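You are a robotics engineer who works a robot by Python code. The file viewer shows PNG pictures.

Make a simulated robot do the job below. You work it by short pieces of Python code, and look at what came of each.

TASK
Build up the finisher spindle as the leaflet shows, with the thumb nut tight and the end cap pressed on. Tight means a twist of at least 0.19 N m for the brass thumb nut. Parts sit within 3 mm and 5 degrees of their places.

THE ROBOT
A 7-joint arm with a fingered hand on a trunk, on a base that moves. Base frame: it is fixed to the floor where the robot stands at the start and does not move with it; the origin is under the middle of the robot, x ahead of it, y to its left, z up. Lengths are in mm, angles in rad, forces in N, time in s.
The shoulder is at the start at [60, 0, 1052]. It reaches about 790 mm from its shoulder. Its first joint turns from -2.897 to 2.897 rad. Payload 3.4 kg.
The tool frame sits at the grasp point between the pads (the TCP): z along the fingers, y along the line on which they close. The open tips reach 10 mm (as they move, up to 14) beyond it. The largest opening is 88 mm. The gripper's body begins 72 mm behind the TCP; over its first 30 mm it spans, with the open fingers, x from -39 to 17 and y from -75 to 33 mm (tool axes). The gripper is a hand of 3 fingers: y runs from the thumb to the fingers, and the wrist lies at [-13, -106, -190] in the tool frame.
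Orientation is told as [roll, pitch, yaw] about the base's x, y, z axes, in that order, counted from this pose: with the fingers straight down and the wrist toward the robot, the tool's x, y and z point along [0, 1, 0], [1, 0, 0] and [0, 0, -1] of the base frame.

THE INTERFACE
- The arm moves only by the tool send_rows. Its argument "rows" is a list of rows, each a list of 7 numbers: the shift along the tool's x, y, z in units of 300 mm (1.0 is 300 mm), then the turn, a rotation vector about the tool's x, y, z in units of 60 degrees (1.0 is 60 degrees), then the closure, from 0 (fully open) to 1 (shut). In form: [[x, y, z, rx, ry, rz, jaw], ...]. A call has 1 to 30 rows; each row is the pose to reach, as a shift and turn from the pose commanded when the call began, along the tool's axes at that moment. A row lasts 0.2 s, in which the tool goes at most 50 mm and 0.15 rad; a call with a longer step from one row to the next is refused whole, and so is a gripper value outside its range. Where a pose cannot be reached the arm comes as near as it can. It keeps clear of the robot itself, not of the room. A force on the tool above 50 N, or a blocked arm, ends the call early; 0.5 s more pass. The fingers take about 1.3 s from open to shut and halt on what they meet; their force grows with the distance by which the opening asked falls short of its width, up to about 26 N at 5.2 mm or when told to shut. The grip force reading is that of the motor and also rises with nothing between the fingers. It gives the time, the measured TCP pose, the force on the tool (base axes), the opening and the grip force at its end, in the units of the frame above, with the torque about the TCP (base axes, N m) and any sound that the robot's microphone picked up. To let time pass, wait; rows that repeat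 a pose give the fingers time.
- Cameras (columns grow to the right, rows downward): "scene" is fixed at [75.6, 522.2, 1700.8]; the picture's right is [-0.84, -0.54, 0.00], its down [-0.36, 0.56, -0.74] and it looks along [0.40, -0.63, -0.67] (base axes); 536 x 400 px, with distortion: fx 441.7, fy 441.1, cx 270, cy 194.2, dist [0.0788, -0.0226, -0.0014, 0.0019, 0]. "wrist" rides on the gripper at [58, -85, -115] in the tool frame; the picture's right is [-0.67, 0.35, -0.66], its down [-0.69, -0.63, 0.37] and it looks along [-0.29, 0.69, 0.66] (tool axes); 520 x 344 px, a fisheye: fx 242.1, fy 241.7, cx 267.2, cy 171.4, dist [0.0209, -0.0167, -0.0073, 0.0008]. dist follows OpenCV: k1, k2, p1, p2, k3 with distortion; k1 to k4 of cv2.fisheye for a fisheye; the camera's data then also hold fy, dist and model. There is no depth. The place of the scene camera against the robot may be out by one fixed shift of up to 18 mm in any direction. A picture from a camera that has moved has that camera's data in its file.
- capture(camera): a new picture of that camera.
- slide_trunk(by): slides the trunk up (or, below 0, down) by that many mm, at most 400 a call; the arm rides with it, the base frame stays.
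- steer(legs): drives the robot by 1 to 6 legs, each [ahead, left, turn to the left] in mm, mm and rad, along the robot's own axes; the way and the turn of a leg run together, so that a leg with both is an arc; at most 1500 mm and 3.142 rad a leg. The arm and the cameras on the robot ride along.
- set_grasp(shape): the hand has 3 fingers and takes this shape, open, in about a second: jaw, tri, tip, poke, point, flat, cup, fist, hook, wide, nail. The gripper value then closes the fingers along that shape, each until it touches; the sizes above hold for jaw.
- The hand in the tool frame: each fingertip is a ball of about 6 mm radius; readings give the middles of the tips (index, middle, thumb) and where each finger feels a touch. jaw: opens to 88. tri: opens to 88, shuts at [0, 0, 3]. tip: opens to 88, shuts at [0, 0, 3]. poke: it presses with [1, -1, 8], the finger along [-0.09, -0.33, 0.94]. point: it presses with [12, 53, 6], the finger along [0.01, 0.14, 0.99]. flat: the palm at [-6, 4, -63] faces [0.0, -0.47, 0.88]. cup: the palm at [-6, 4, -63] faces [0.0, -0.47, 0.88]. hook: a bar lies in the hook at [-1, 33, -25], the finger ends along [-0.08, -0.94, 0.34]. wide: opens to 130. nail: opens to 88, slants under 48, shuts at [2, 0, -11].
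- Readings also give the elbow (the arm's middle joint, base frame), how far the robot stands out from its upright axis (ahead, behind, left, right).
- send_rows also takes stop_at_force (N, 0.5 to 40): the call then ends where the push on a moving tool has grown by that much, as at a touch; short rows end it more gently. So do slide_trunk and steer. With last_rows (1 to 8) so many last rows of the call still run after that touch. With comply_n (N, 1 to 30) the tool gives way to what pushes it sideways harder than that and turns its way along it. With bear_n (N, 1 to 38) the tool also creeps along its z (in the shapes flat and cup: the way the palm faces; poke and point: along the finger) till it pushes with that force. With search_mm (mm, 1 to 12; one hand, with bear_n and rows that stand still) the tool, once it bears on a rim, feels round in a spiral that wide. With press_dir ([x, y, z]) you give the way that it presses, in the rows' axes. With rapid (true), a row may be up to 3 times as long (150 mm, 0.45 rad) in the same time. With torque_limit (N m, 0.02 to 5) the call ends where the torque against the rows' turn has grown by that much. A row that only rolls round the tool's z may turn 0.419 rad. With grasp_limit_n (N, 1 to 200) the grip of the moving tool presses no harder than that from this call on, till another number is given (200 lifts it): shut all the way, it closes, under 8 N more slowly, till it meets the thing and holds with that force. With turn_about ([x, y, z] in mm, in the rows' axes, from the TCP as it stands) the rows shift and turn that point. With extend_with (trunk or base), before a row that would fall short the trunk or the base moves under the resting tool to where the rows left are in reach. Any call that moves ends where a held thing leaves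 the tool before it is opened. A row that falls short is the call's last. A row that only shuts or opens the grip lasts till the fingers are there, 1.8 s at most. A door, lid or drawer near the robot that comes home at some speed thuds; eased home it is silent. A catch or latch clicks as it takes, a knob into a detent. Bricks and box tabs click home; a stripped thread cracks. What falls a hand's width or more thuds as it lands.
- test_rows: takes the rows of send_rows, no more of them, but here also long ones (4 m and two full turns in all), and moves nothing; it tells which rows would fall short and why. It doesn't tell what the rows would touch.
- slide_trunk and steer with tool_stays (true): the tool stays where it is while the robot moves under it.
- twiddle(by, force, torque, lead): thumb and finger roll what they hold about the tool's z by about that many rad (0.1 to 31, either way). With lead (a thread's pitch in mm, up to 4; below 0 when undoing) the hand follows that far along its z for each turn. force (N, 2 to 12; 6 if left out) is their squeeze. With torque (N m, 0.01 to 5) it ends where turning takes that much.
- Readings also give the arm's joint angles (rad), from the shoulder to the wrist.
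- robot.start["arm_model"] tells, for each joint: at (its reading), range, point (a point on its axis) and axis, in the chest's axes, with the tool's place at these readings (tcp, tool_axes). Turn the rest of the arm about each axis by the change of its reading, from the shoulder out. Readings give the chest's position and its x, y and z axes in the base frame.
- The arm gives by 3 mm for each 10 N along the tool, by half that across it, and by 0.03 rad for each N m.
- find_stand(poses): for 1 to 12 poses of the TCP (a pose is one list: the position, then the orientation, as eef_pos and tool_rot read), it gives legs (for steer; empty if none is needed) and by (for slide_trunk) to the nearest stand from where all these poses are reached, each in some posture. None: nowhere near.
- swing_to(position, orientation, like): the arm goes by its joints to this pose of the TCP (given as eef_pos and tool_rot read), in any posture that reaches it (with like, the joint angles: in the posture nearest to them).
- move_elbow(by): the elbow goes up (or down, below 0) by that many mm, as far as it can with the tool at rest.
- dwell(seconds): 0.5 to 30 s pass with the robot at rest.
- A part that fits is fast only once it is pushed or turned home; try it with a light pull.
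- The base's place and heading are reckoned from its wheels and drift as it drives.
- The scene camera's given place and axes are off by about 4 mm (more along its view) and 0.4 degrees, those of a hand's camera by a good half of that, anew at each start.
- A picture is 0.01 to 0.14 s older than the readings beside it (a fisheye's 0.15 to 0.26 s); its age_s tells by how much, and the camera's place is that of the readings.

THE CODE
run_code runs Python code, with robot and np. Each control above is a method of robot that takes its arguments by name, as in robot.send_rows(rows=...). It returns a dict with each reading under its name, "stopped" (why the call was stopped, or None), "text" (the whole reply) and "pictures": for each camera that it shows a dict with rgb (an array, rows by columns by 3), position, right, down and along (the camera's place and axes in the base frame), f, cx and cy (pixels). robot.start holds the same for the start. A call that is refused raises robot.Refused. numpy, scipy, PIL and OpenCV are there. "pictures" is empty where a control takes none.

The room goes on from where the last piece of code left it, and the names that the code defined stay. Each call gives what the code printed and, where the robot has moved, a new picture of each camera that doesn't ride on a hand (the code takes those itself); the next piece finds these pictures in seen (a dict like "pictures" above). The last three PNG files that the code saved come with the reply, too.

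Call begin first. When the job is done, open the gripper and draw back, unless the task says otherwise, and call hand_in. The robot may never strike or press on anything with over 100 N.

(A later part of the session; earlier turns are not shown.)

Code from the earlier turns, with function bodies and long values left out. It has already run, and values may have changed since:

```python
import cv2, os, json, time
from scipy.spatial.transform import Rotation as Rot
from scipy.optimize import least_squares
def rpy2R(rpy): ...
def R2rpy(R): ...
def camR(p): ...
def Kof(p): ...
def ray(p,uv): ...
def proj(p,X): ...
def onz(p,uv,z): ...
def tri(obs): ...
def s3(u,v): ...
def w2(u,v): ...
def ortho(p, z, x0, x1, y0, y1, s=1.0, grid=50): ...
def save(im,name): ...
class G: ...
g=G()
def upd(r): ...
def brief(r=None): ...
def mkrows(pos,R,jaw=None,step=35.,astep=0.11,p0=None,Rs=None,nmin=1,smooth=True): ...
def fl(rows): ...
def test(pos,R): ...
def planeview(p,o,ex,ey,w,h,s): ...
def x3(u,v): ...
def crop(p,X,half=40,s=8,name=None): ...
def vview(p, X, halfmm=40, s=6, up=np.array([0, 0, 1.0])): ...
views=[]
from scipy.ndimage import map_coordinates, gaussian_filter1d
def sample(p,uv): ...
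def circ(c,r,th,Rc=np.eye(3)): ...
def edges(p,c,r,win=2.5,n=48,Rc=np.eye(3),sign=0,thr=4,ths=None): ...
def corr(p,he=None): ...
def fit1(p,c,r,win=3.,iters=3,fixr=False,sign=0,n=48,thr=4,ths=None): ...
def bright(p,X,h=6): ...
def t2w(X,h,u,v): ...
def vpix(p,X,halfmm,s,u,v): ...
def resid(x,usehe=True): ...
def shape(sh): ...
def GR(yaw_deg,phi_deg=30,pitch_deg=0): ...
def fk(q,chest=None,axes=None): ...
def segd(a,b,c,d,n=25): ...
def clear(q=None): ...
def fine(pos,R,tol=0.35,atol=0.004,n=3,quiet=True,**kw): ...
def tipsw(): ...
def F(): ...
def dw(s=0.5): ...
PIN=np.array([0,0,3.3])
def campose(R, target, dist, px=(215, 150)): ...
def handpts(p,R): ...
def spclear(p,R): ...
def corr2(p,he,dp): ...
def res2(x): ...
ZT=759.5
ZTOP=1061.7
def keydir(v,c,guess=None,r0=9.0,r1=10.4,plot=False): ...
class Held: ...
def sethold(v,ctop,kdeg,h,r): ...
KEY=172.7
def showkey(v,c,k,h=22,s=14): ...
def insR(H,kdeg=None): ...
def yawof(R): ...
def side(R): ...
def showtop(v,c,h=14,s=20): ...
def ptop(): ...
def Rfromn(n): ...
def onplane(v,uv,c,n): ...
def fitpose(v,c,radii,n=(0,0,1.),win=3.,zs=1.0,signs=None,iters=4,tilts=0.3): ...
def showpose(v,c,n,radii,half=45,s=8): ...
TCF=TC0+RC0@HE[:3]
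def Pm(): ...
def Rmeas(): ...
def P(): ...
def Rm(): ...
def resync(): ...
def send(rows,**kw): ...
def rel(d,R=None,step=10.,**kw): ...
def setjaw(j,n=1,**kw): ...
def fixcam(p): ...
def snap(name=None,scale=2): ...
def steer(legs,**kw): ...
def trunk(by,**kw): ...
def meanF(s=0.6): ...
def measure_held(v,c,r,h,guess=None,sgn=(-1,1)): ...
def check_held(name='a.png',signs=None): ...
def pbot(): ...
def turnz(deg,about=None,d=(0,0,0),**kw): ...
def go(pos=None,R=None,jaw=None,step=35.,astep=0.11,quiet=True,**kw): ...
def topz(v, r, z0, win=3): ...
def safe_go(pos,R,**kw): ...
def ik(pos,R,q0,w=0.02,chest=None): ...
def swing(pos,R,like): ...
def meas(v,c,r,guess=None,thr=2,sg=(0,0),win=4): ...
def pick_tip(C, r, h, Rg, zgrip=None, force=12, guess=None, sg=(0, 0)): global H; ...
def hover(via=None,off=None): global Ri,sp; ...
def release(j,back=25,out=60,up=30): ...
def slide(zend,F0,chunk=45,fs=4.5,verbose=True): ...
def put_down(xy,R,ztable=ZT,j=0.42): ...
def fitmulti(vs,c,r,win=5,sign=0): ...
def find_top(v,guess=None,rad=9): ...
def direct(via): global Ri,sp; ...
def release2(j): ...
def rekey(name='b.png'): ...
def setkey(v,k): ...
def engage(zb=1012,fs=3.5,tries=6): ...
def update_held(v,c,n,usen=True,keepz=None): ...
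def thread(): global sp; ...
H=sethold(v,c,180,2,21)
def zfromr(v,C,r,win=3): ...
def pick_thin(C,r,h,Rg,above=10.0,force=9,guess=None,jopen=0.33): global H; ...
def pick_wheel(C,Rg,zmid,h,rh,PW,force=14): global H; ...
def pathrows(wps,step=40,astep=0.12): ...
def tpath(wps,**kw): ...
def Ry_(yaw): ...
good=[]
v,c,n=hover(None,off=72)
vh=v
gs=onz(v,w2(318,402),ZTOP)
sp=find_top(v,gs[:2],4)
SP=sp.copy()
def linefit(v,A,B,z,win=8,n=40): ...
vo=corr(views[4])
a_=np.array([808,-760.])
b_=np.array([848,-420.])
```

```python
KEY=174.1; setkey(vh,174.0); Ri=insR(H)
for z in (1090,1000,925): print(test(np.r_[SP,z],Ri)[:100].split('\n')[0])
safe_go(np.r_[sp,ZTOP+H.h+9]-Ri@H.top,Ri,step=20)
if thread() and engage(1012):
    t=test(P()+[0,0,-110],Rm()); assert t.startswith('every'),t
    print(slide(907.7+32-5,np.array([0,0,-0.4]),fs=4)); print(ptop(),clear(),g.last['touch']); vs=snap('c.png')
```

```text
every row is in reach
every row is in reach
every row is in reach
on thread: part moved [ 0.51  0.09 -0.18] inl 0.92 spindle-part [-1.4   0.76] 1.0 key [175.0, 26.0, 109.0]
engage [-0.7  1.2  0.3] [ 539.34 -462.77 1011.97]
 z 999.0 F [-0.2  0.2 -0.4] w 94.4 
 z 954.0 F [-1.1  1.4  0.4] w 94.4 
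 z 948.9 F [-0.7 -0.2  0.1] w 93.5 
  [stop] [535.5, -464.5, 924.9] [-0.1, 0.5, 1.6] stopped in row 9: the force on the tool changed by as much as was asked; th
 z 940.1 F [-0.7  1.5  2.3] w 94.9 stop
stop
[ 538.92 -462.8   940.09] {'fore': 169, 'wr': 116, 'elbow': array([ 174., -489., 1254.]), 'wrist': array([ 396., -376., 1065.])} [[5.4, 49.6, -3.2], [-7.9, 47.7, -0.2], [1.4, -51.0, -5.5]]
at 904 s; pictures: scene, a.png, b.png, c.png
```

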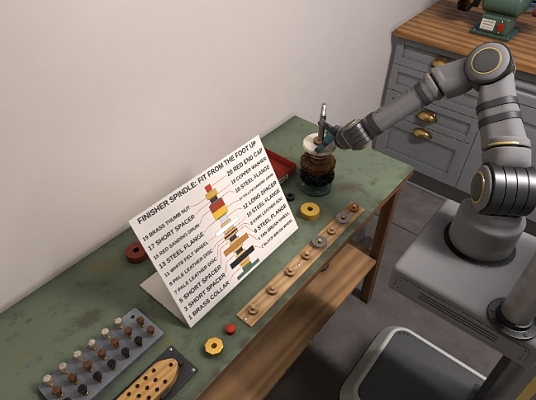

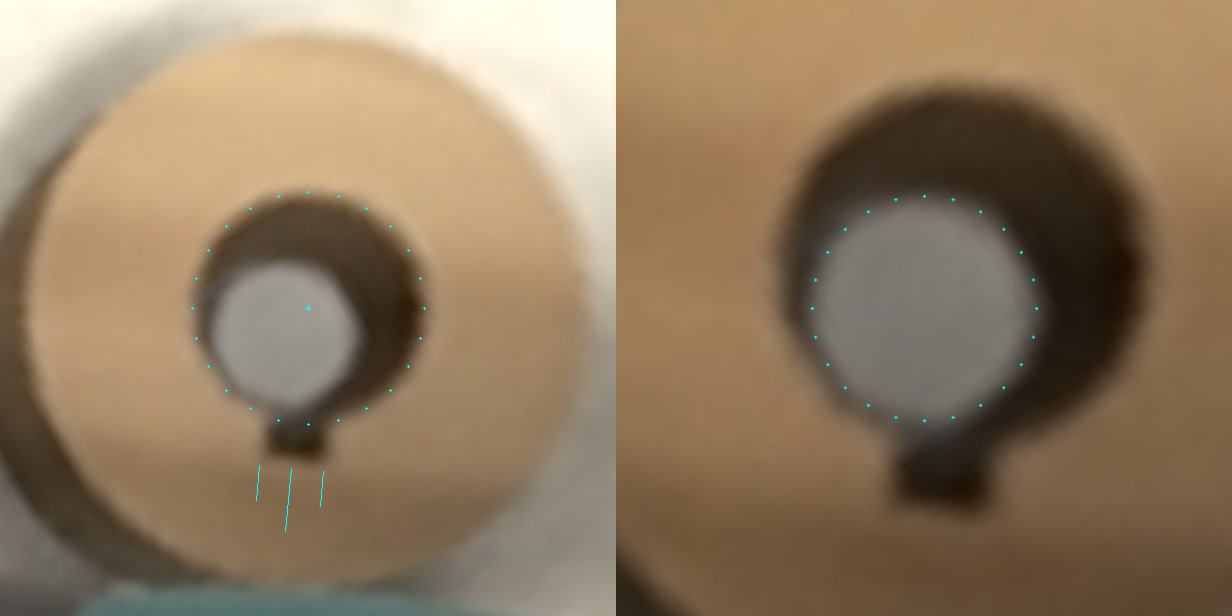

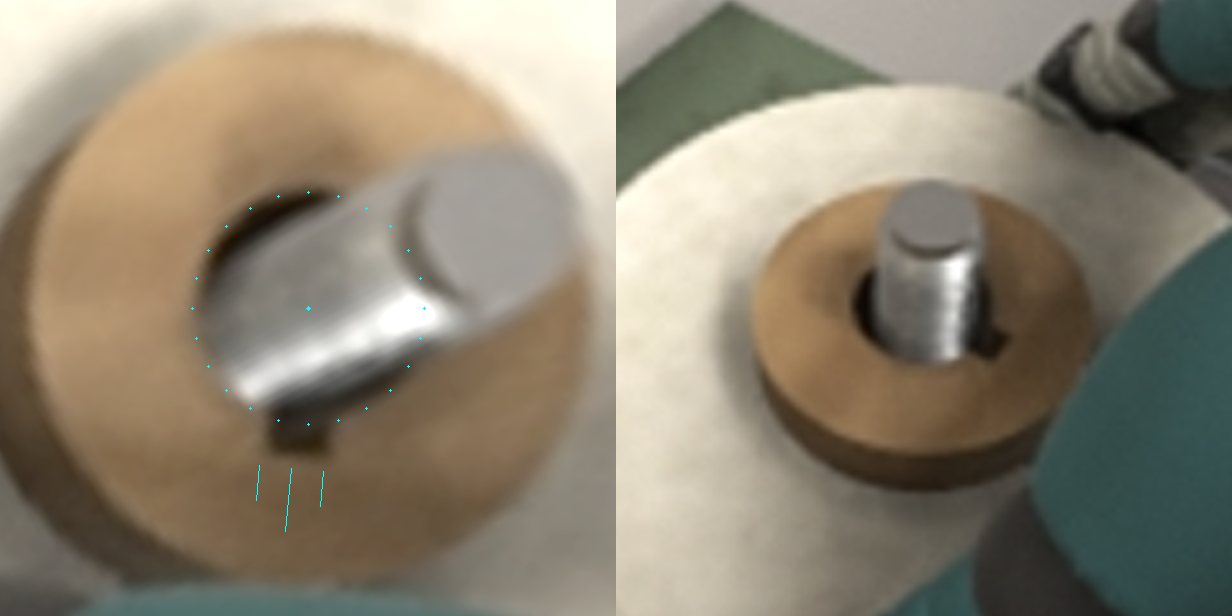

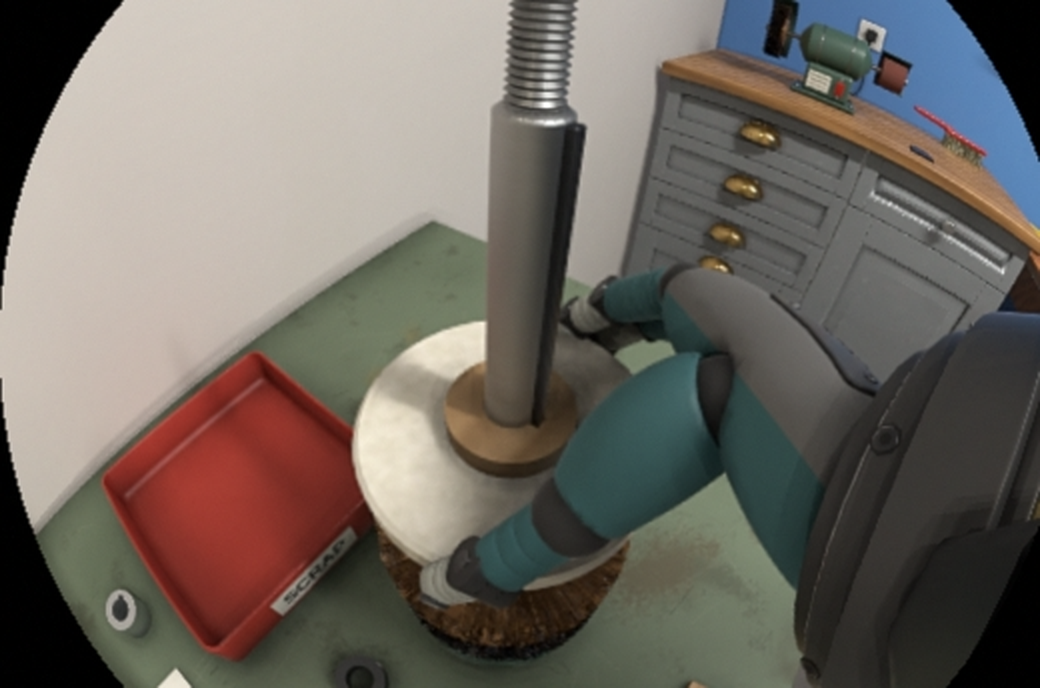

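```python
g.stack.append(('felt',940.0)); SP=np.array([539.1,-463.0])
setjaw(0.0,2); print(g.last['width'],g.last.get('touch'))
rel(-Rm()[:,2]*25+[0,0,5],step=8,stop_at_force=5); rel(-side(Rm())*20+[0,0,25],step=20); dw(); v=snap('c.png'); print(topz(v,20,940))
safe_go([480,-420,1100],GR(-60,25)); shape('tip'); setjaw(0.42,2)
safe_go([480,-400,1110],GR(10,0)); print(g.last['joint angles'])
steer([[85,-45,0]]); brief()
safe_go([660,-370,1090],GR(35,0)); dw(); w1=snap('a.png'); print(g.last['joint angles'],clear())
save(ortho(w1,779,600,860,-480,-150,4,20),'b.png')
```

```text
129.2 None
(array([ 539.  , -463.05,  940.56]), np.float64(0.7727272727272727))
[1.435, 1.047, 1.901, 1.838, -1.157, 1.091, 0.304]
base [68.5, -362.9, -0.092] None
t 917.5 pos [562.7, -453.5, 1108.7] rot [-0.001, 0.002, 0.165] F [-0.5, 0.8, -0.4] T [0.02, -0.01, 0.01] w 53.2 gf 0.0 stop None
[0.864, 1.185, 1.723, 1.349, -1.115, 1.152, -0.168] {'fore': 201, 'wr': 187, 'elbow': array([ 298., -546., 1200.]), 'wrist': array([ 581., -442., 1280.])}
at 920 s; pictures: scene, c.png, a.png, b.png
```

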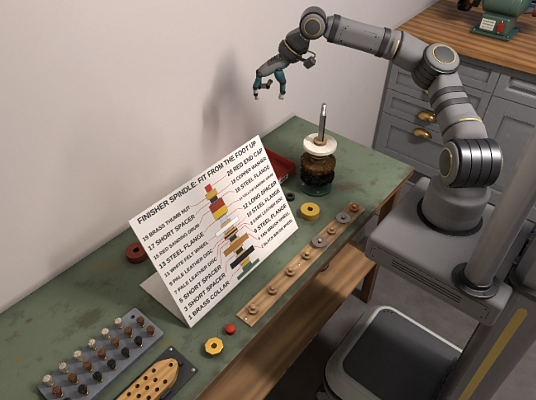

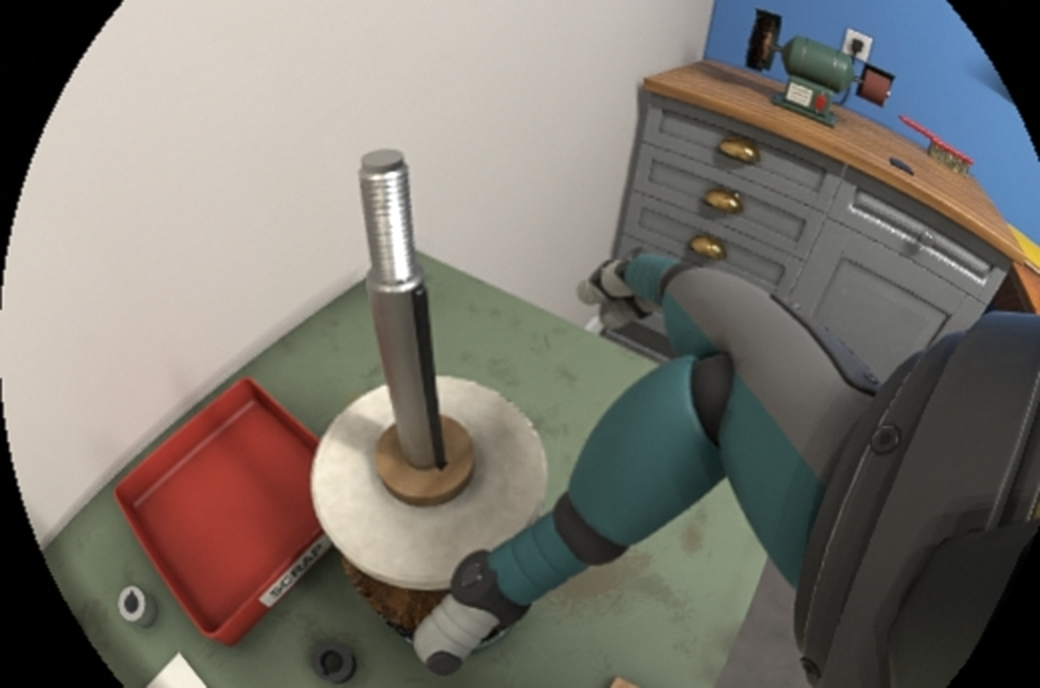

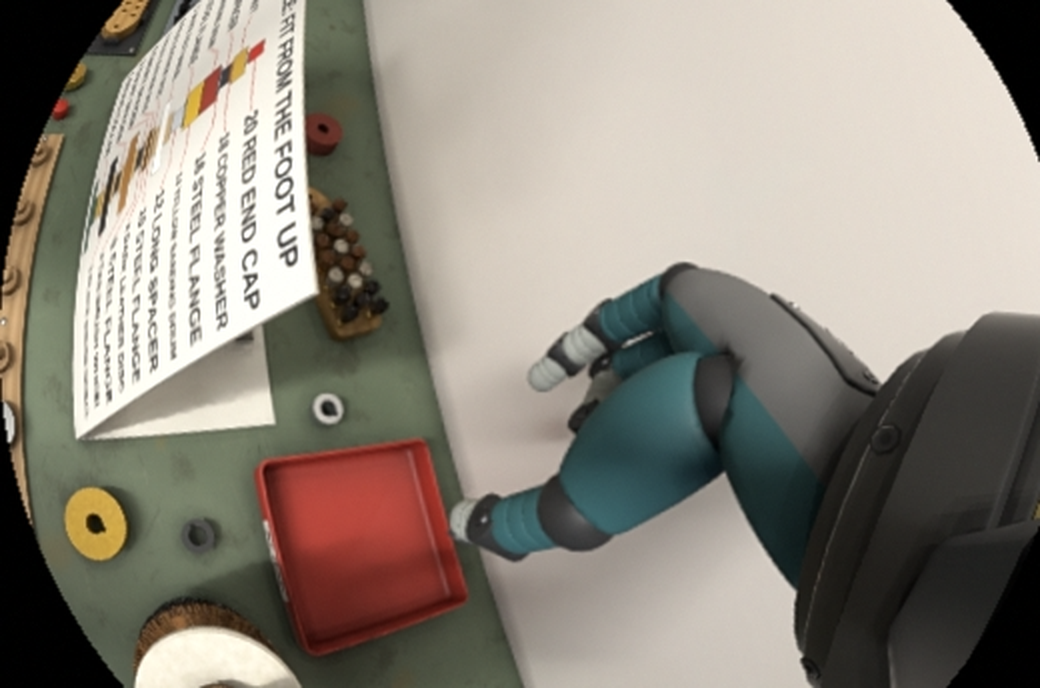

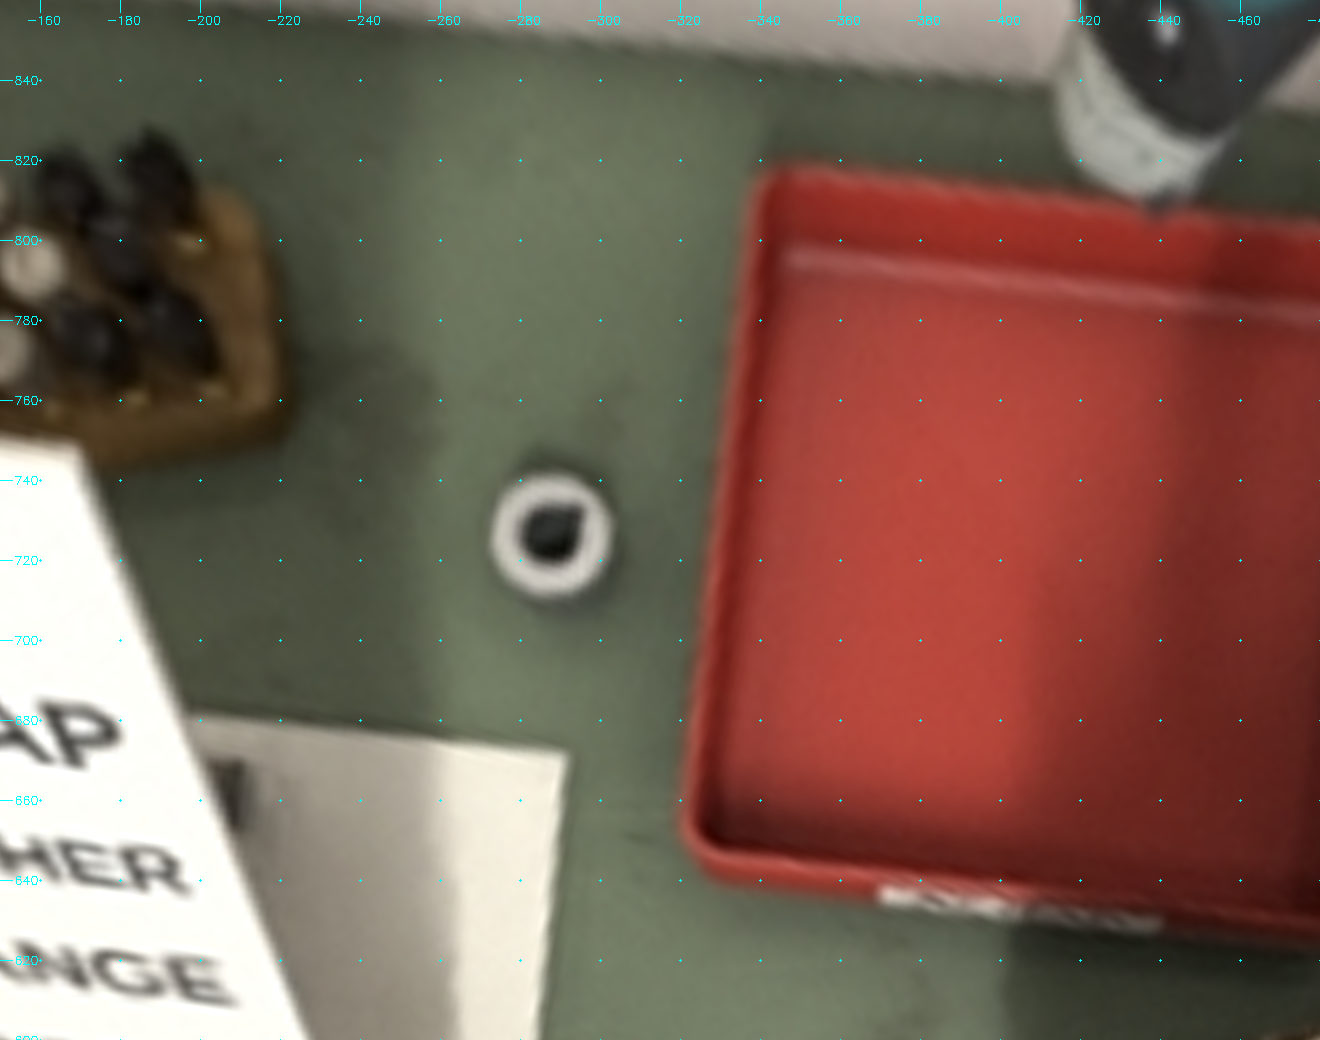

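```python
LT=onz(w1,w2(318,293),1026); LB=onz(w1,w2(78,438),760.5); print(LT,LB)
print('felt hub',onz(w1,w2(206,688),940))
r=upd(robot.move_elbow(by=150)); resync(); print(r['joint angles'],r['elbow'])
def clear2(q=None,p=None,R=None):
    q=g.last['joint angles'] if q is None else q
    pts,Rr=fk(q); a_,b_=np.r_[SP,ZT],np.r_[SP,1062]; cam=pts[-1]+Rr@TCF
    hb=pts[-1]+Rr@np.array([-10,-30,-85]); 
    d=dict(sp_fore=segd(pts[3],pts[5],a_,b_),sp_wr=segd(pts[5],hb,a_,b_),sp_cam=segd(cam,cam+1e-3,a_,b_),lf_fore=segd(pts[3],pts[5],LB,LT),lf_wr=segd(pts[5],hb,LB,LT),lf_cam=segd(cam,hb,LB,LT))
    return {k:round(float(x)) for k,x in d.items()},pts[3].round(),pts[5].round()
print(clear2())
Rg=GR(35,0)
for pos in ([720,-340,1000],[722,-335,900],[724,-320,830],[726,-288,815],[726,-288,776]):
    q,e=ik(np.array(pos),Rg,g.last['joint angles']); print(pos,round(e,1),q,clear2(q))
```

```text
[ 635.45 -284.78 1026.  ] [ 487.86 -266.96  760.5 ]
felt hub [ 538.05 -442.81  940.  ]
[0.351, 0.475, 0.398, 1.351, 0.323, 0.88, -0.894] [272.4, -420.4, 1315.1]
({'sp_fore': 222, 'sp_wr': 166, 'sp_cam': 172, 'lf_fore': 303, 'lf_wr': 186, 'lf_cam': 186}, array([ 271., -421., 1314.]), array([ 581., -443., 1279.]))
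[720, -340, 1000] 0.0 [ 0.21  0.8   0.39  1.14  0.19  0.74 -0.82] ({'sp_fore': 155, 'sp_wr': 167, 'sp_cam': 154, 'lf_fore': 207, 'lf_wr': 120, 'lf_cam': 102}, array([ 335., -421., 1256.]), array([ 640., -411., 1190.]))
[722, -335, 900] 0.0 [ 0.21  0.97  0.39  1.2   0.23  0.54 -0.93] ({'sp_fore': 85, 'sp_wr': 121, 'sp_cam': 150, 'lf_fore': 137, 'lf_wr': 103, 'lf_cam': 52}, array([ 359., -426., 1219.]), array([ 642., -406., 1090.]))
[724, -320, 830] 0.0 [ 0.17  1.14  0.38  1.14  0.24  0.43 -0.99] ({'sp_fore': 63, 'sp_wr': 128, 'sp_cam': 164, 'lf_fore': 107, 'lf_wr': 103, 'lf_cam': 45}, array([ 377., -422., 1178.]), array([ 644., -391., 1020.]))
[726, -288, 815] 0.0 [ 0.1   1.18  0.38  1.11  0.19  0.39 -0.91] ({'sp_fore': 85, 'sp_wr': 149, 'sp_cam': 193, 'lf_fore': 77, 'lf_wr': 77, 'lf_cam': 33}, array([ 383., -406., 1167.]), array([ 646., -359., 1005.]))
[726, -288, 776] 0.0 [ 0.09  1.29  0.38  1.04  0.21  0.35 -0.96] ({'sp_fore': 84, 'sp_wr': 149, 'sp_cam': 193, 'lf_fore': 82, 'lf_wr': 86, 'lf_cam': 52}, array([ 390., -405., 1138.]), array([ 646., -359.,  966.]))
at 922 s; pictures: scene
```

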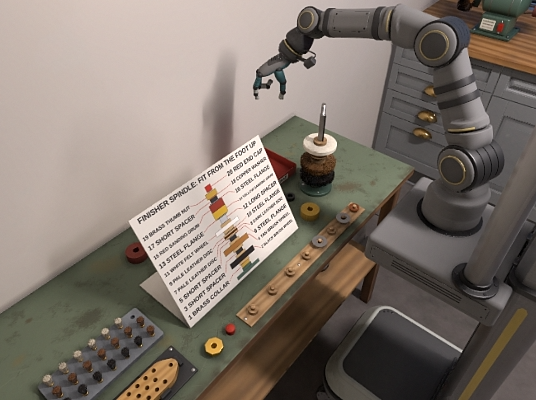

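```python
SP=np.array([537.5,-463.5])
Rg=GR(30,3)
wps=[[740,-350,1020],[755,-340,905],[755,-308,842],[745,-290,812],[726,-288,790],[726,-288,776]]
q=g.last['joint angles']; pa=P(); worst={}
for pb in wps:
    for u in (0.33,0.66,1):
        p_=pa+(np.array(pb)-pa)*u; q,e=ik(p_,Rg,q); d=clear2(q)[0]
        for k_,x_ in d.items(): worst[k_]=min(worst.get(k_,999),x_)
    print(pb,round(e,1),q[3].round(2),d); pa=np.array(pb,float)
print(worst); print(tpath([(p_,Rg) for p_ in wps]))
```

```text
[740, -350, 1020] 0.0 0.93 {'sp_fore': 163, 'sp_wr': 190, 'sp_cam': 173, 'lf_fore': 230, 'lf_wr': 149, 'lf_cam': 127}
[755, -340, 905] 0.0 0.91 {'sp_fore': 85, 'sp_wr': 150, 'sp_cam': 172, 'lf_fore': 149, 'lf_wr': 126, 'lf_cam': 53}
[755, -308, 842] 0.0 0.88 {'sp_fore': 75, 'sp_wr': 160, 'sp_cam': 197, 'lf_fore': 100, 'lf_wr': 102, 'lf_cam': 50}
[745, -290, 812] 0.0 0.94 {'sp_fore': 83, 'sp_wr': 162, 'sp_cam': 207, 'lf_fore': 82, 'lf_wr': 87, 'lf_cam': 52}
[726, -288, 790] 0.0 1.07 {'sp_fore': 82, 'sp_wr': 149, 'sp_cam': 200, 'lf_fore': 82, 'lf_wr': 84, 'lf_cam': 46}
[726, -288, 776] 0.0 1.04 {'sp_fore': 82, 'sp_wr': 149, 'sp_cam': 200, 'lf_fore': 83, 'lf_wr': 87, 'lf_cam': 53}
{'sp_fore': 75, 'sp_wr': 149, 'sp_cam': 165, 'lf_fore': 82, 'lf_wr': 84, 'lf_cam': 46}
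every row is in reach
at 922 s; pictures: scene
```

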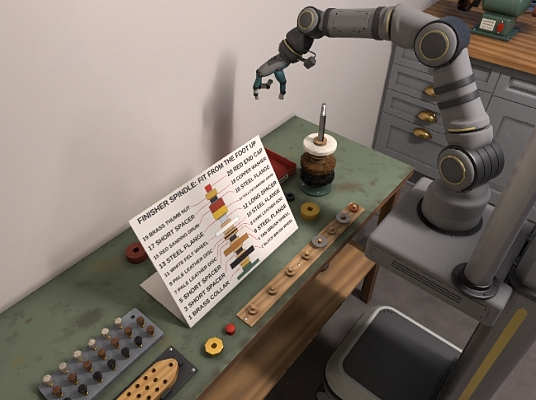

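```python
def careful(pb,R,seg=30,lim=dict(sp_fore=64,lf_fore=64,lf_cam=38,lf_wr=65),fs=6):
    pa=P(); Ra=Rm(); pb=np.array(pb,float); rv=Rot.from_matrix(Ra.T@R).as_rotvec(); n=max(1,int(np.ceil(np.linalg.norm(pb-pa)/seg)),int(np.ceil(np.linalg.norm(rv)/0.15)))
    for k in range(1,n+1):
        r=go(pa+(pb-pa)*k/n,Ra@Rot.from_rotvec(rv*k/n).as_matrix(),step=10,astep=0.05,stop_at_force=fs); d,el,wr=clear2()
        if r['stopped']: raise RuntimeError('stopped %s'%F())
        if any(d[k_]<lim[k_] for k_ in lim): raise RuntimeError('too near %s %s'%(d,el))
    print(P().round(),d,el)
safe_go(wps[0],Rg); print(clear2())
for pb in wps[1:4]: careful(pb,Rg)
dw(); v=snap('a.png'); C,k=meas(v,[726,-288,779.5],14.5,-42); save(showkey(v,C,k),'b.png')
```

```text
({'sp_fore': 164, 'sp_wr': 191, 'sp_cam': 173, 'lf_fore': 230, 'lf_wr': 150, 'lf_cam': 128}, array([ 350., -414., 1237.]), array([ 661., -423., 1209.]))
[ 755. -340.  905.] {'sp_fore': 86, 'sp_wr': 148, 'sp_cam': 171, 'lf_fore': 150, 'lf_wr': 127, 'lf_cam': 54} [ 375. -416. 1186.]
[ 755. -308.  842.] {'sp_fore': 77, 'sp_wr': 160, 'sp_cam': 196, 'lf_fore': 100, 'lf_wr': 102, 'lf_cam': 51} [ 387. -402. 1153.]
[ 745. -290.  812.] {'sp_fore': 85, 'sp_wr': 162, 'sp_cam': 206, 'lf_fore': 82, 'lf_wr': 87, 'lf_cam': 52} [ 390. -397. 1145.]
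  rim [ 727.35 -287.13  779.5 ] 14.52 1.0 bore [ 727.39 -287.06] 8.12 0.98 key [-49.0, 26.0, 131.0]
at 938 s; pictures: scene, a.png, b.png
```

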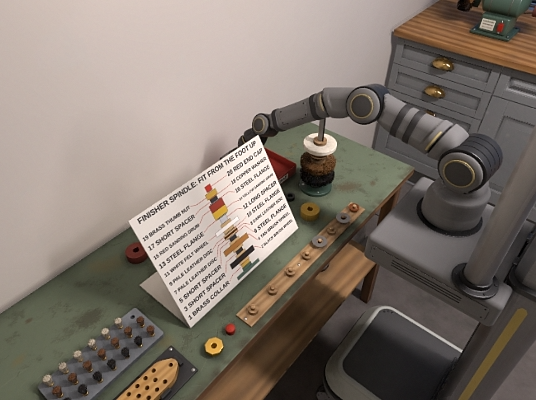

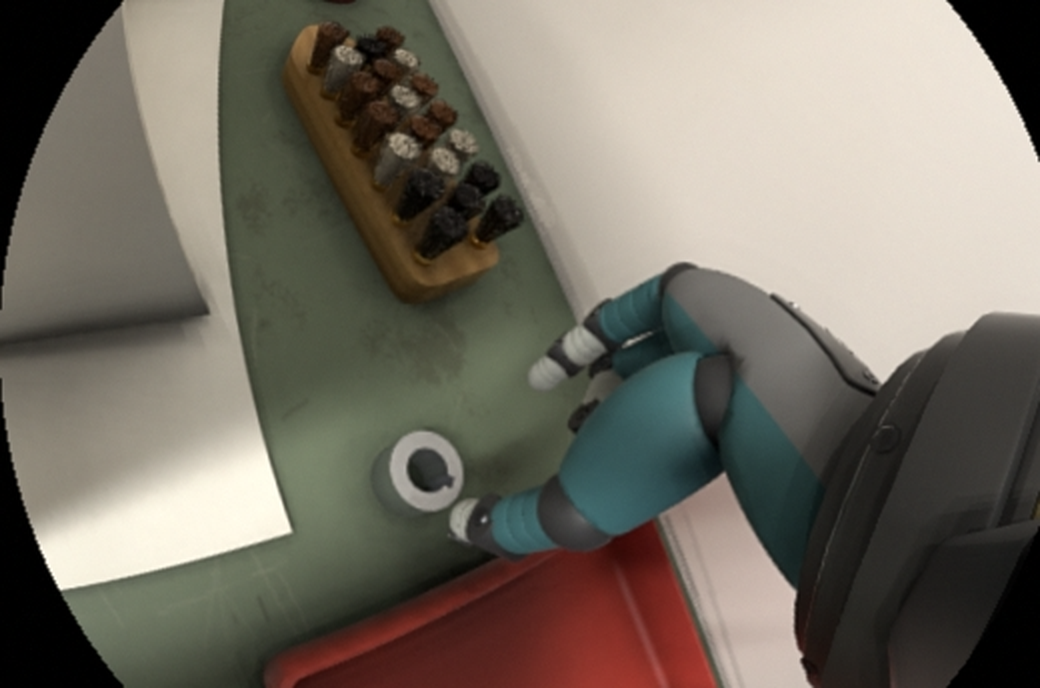

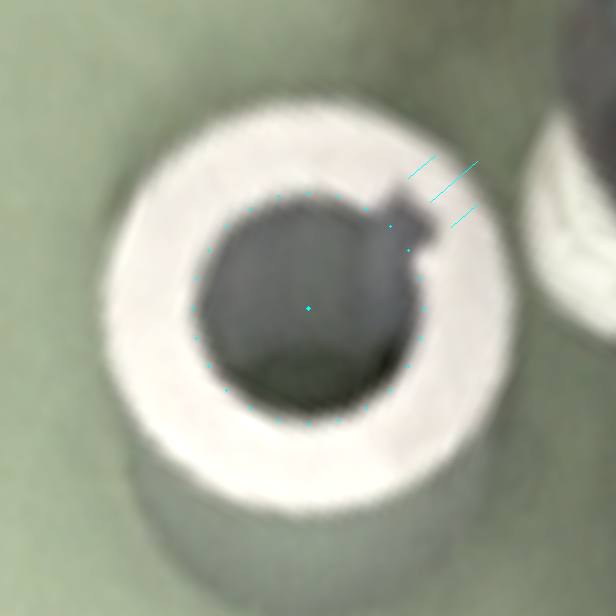

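```python
careful(np.r_[C[:2],790]-Rg@PIN,Rg); careful(np.r_[C[:2],773]-Rg@PIN,Rg,fs=3); dw()
v=snap(); C,k=meas(v,C,14.5,k,win=2.5); d=C-(P()+Rm()@PIN); d[2]=0; print(d)
if np.linalg.norm(d)>0.7: rel(d)
setjaw(1.0,2,grasp_limit_n=12); r=dw(); brief(); print(r['fingertips'],r.get('touch'))
v=snap(); C,k=meas(v,C,14.5,k,win=2.5); H=sethold(v,C,k,20,14.5)
careful([728,-288,792],Rg); dw(); v,c,n=check_held('a.png')
for pb in [[745,-290,816],[755,-308,845],[755,-340,905],[740,-350,1020],[690,-400,1105]]: careful(pb,Rg,seg=40)
```

```text
[ 727. -287.  793.] {'sp_fore': 84, 'sp_wr': 152, 'sp_cam': 201, 'lf_fore': 80, 'lf_wr': 83, 'lf_cam': 45} [ 388. -403. 1150.]
[ 727. -287.  776.] {'sp_fore': 85, 'sp_wr': 152, 'sp_cam': 201, 'lf_fore': 82, 'lf_wr': 87, 'lf_cam': 54} [ 390. -403. 1136.]
  rim [ 728.12 -287.13  779.5 ] 14.59 1.0 bore [ 728.08 -287.01] 8.19 0.98 key [-49.5, 25.0, 67.0]
[ 0.74 -0.07  0.  ]
t 944.2 pos [725.6, -287.7, 777.1] rot [0.051, 0.003, 0.531] F [0.4, -0.9, 0.3] T [0.01, 0.0, 0.03] w 23.0 gf 12.1 stop None
[[1.2, 14.4, 3.0], [-8.1, -3.7, -47.9], [0.7, -19.4, 2.2]] [[0.3, 11.3, 2.4], None, [-1.9, -16.2, 1.4]]
  rim [ 726.45 -287.9   779.5 ] 14.52 0.88 bore [ 726.45 -287.99] 8.2 0.94 key [-44.5, 25.0, 57.0]
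held top [ 0.26 -1.5  -2.9 ] up [ 0.05 -0.   -1.  ] key [-0.96  0.26 -0.05]
[ 728. -288.  792.] {'sp_fore': 85, 'sp_wr': 152, 'sp_cam': 201, 'lf_fore': 80, 'lf_wr': 83, 'lf_cam': 48} [ 388. -402. 1148.]
shift [-0.26  0.52 -0.01] tilt deg [-0.37  0.58] was [-0.03  0.02] inl 0.81
[ 745. -290.  816.] {'sp_fore': 85, 'sp_wr': 162, 'sp_cam': 206, 'lf_fore': 82, 'lf_wr': 87, 'lf_cam': 51} [ 389. -398. 1147.]
[ 755. -308.  845.] {'sp_fore': 78, 'sp_wr': 160, 'sp_cam': 197, 'lf_fore': 100, 'lf_wr': 102, 'lf_cam': 50} [ 387. -402. 1153.]
[ 755. -340.  905.] {'sp_fore': 85, 'sp_wr': 149, 'sp_cam': 172, 'lf_fore': 149, 'lf_wr': 127, 'lf_cam': 54} [ 376. -416. 1185.]
[ 740. -350. 1020.] {'sp_fore': 164, 'sp_wr': 190, 'sp_cam': 172, 'lf_fore': 231, 'lf_wr': 150, 'lf_cam': 128} [ 351. -412. 1239.]
[ 690. -400. 1105.] {'sp_fore': 231, 'sp_wr': 189, 'sp_cam': 184, 'lf_fore': 328, 'lf_wr': 220, 'lf_cam': 219} [ 301. -428. 1291.]
at 965 s; pictures: scene, a.png
```

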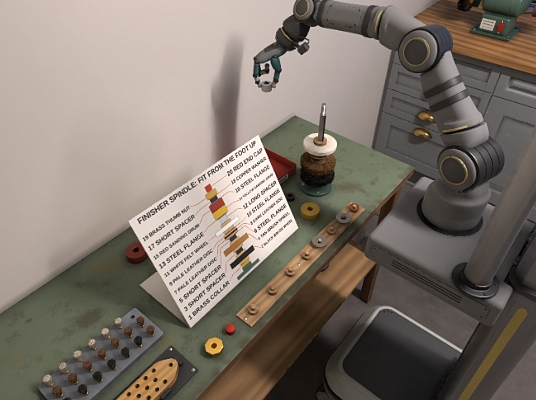

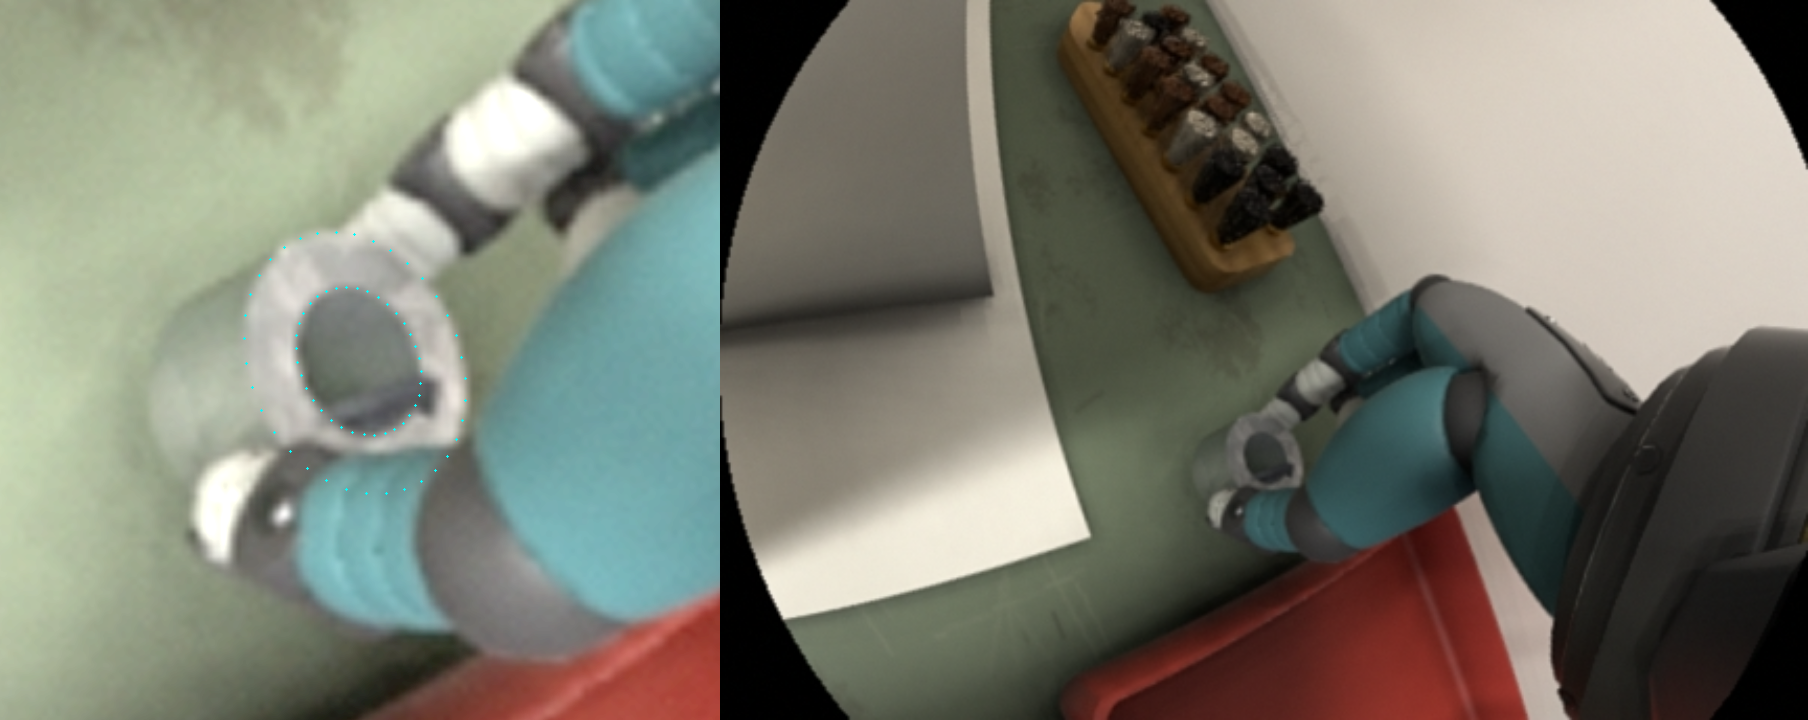

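```python
print(P(), Rm(), H)
```

```text
[ 689.85 -400.   1104.87] [[-0.5   0.87 -0.03]
 [ 0.86  0.5   0.05]
 [ 0.05 -0.   -1.  ]] <Held object at 0x7f192ceea690>
at 965 s; pictures: none, as the robot has not moved
```

```python
v=snap('a.png')
s=robot.capture(camera='scene')
from PIL import Image
Image.fromarray(s['pictures']['scene']['rgb']).resize((1072,800),Image.BICUBIC).save('b.png')
k=Rm()@H.key; print(np.degrees(np.arctan2(k[1],k[0])), H.top, H.up)
```

```text
-44.657914946079934 [ 0.26 -1.5  -2.9 ] [ 0.05 -0.   -1.  ]
at 965 s; pictures: a.png, b.png
```

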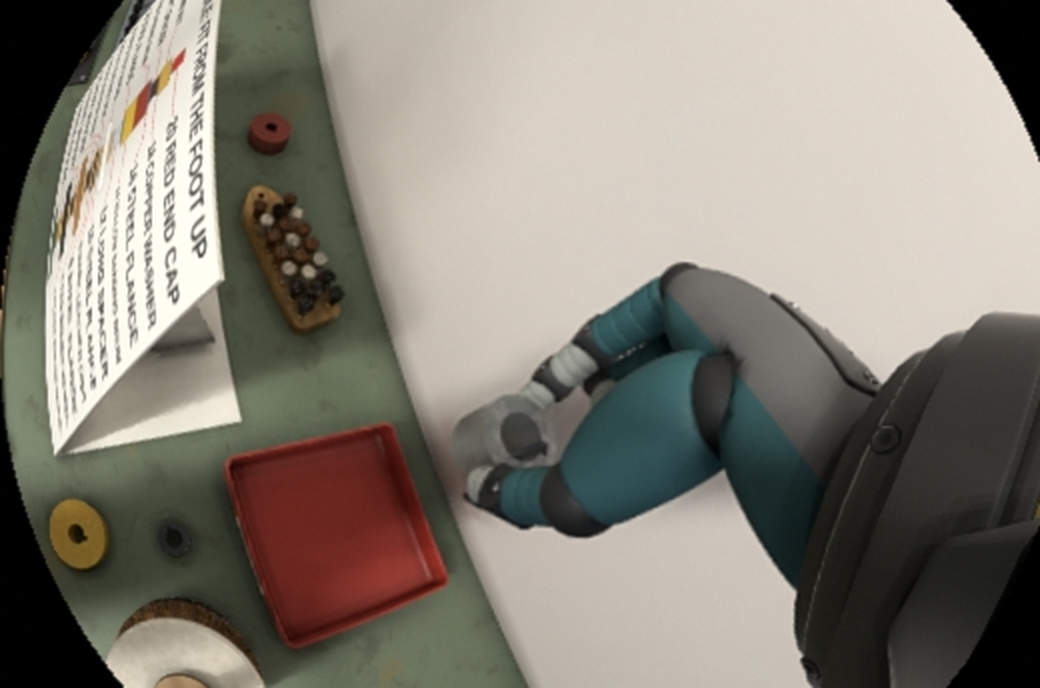

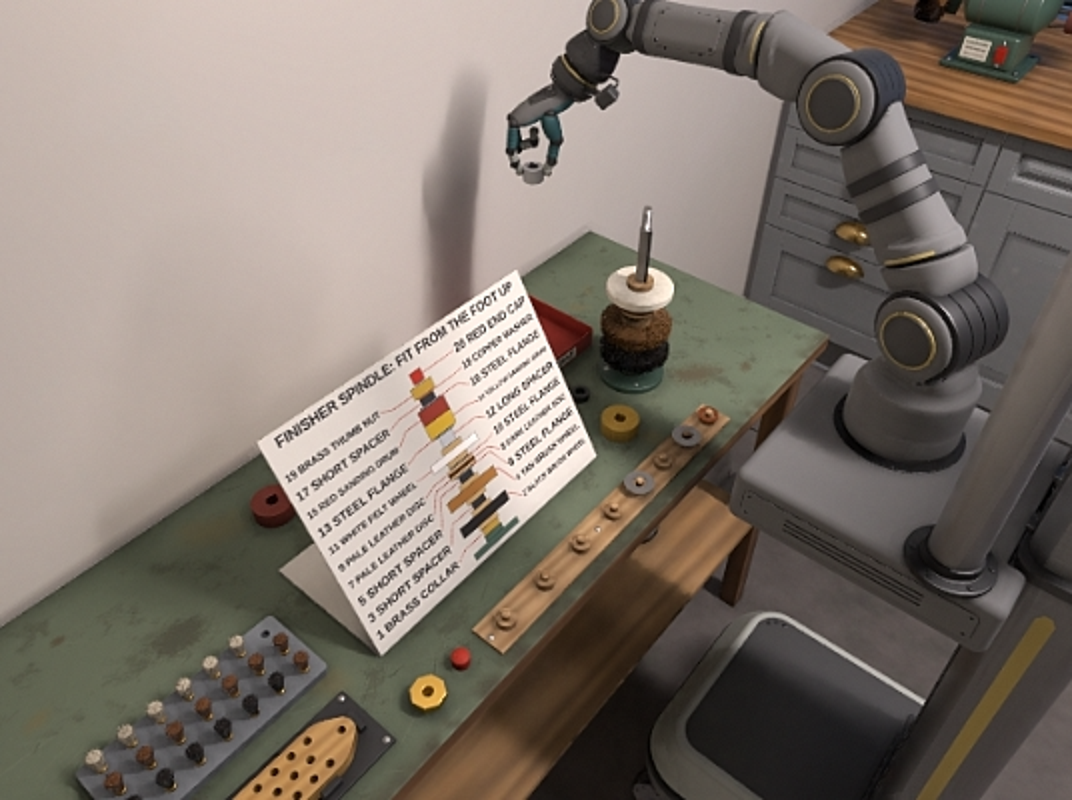

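```python
Rp=GR(-60,3)
print(test([640,-650,1105],GR(0,3)))
safe_go([660,-640,1110],GR(0,3))
print(clear2(), g.last['joint angles'])
print(test([550,-660,900],Rp))
safe_go([560,-660,1050],GR(-30,3)); print(clear2(), g.last['joint angles'])
careful([545,-660,860],Rp); dw(); print(g.last['joint angles'])
v,c,n=check_held('a.png'); v=snap('b.png')
```

```text
every row is in reach
fingertips at the last pose, as now bent (base frame): [[655.0, -649.0, 1101.0], [637.0, -660.0, 1154.0], [619.0, -650.0, 1102.0]]
({'sp_fore': 274, 'sp_wr': 251, 'sp_cam': 210, 'lf_fore': 444, 'lf_wr': 408, 'lf_cam': 369}, array([ 293., -493., 1267.]), array([ 552., -665., 1297.])) [0.578, 0.744, 0.129, 0.843, 0.349, 1.052, -0.677]
every row is in reach
fingertips at the last pose, as now bent (base frame): [[560.0, -673.0, 897.0], [541.0, -663.0, 949.0], [542.0, -642.0, 898.0]]
({'sp_fore': 253, 'sp_wr': 207, 'sp_cam': 152, 'lf_fore': 440, 'lf_wr': 403, 'lf_cam': 340}, array([ 225., -440., 1335.]), array([ 457., -626., 1238.])) [0.534, 0.326, -0.045, 1.667, 0.288, 0.525, -0.328]
[ 545. -660.  860.] {'sp_fore': 127, 'sp_wr': 133, 'sp_cam': 96, 'lf_fore': 330, 'lf_wr': 335, 'lf_cam': 283} [ 330. -409. 1267.]
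[0.012, 0.759, -0.525, 1.836, 0.295, 0.052, 0.374]
shift [ 0.81 -0.13  0.03] tilt deg [ 1.14 -0.47] was [-0.11  0.1 ] inl 0.73
at 982 s; pictures: scene, a.png, b.png
```

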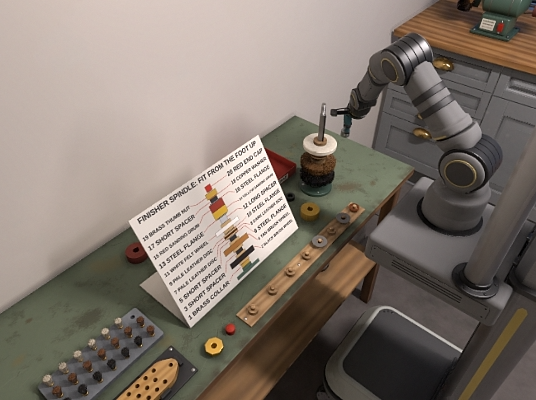

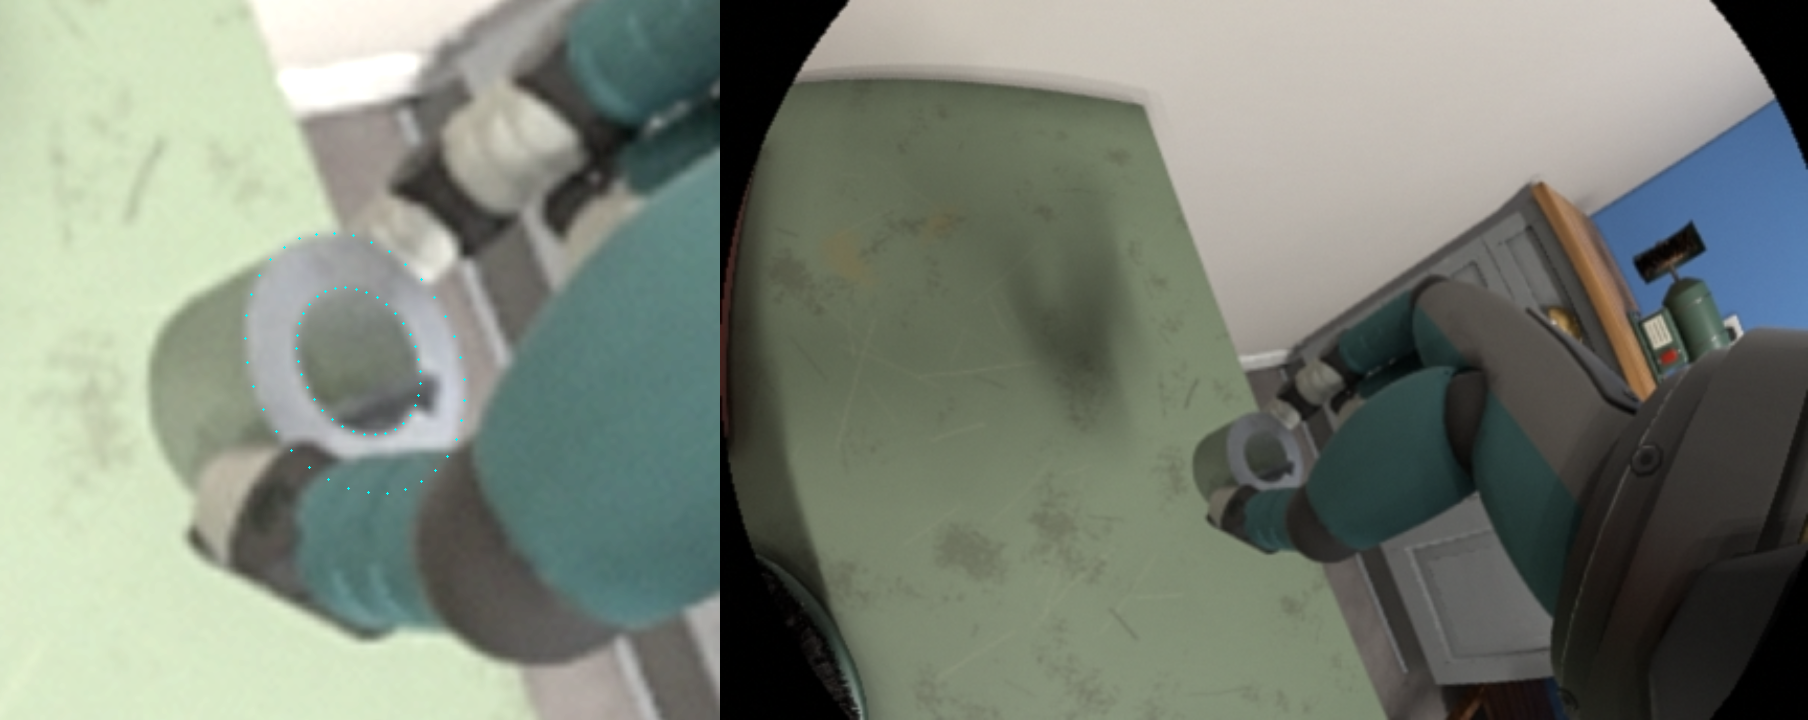

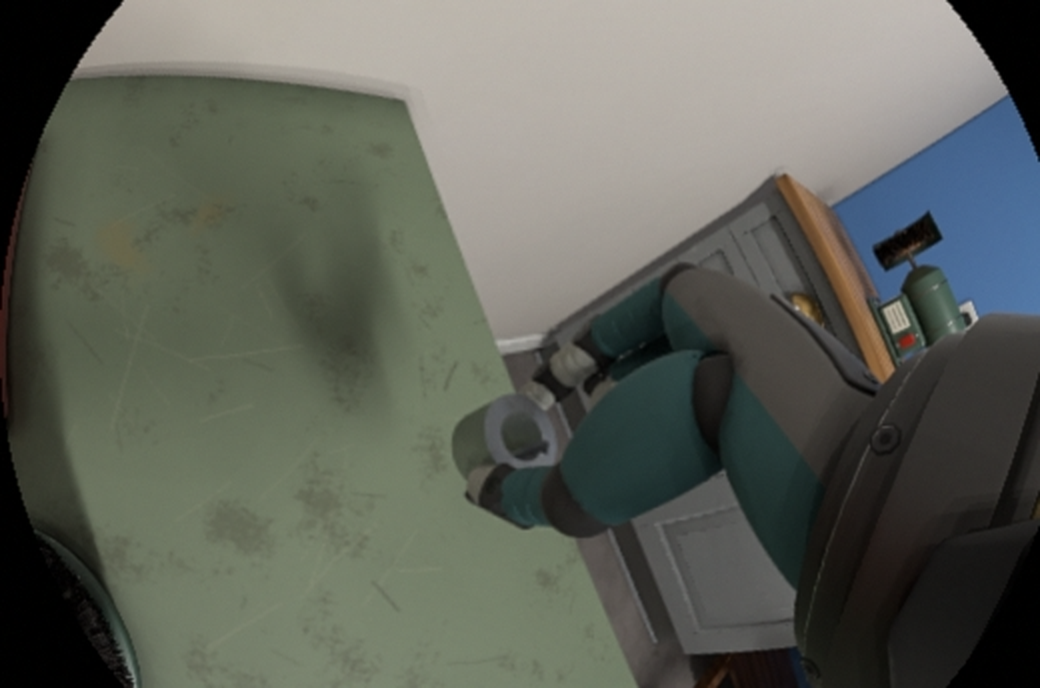

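```python
print(onz(v,w2(500,350),ZT), onz(v,w2(620,660),ZT))
c=put_down([545,-660],Rp)
dw(); v=snap('a.png'); print(clear2())
```

```text
[ 595.06 -763.16  759.5 ] [ 383.02 -736.51  759.5 ]
  [stop] [546.5, -660.7, 776.4] [0.8, -0.4, 1.6] stopped in row 13: the force on the tool changed by as much as was asked; t
put [ 545.09 -659.88  779.31] -134.7815296393227
({'sp_fore': 123, 'sp_wr': 134, 'sp_cam': 97, 'lf_fore': 319, 'lf_wr': 328, 'lf_cam': 283}, array([ 349., -424., 1238.]), array([ 475., -582., 1000.]))
at 989 s; pictures: scene, a.png
```

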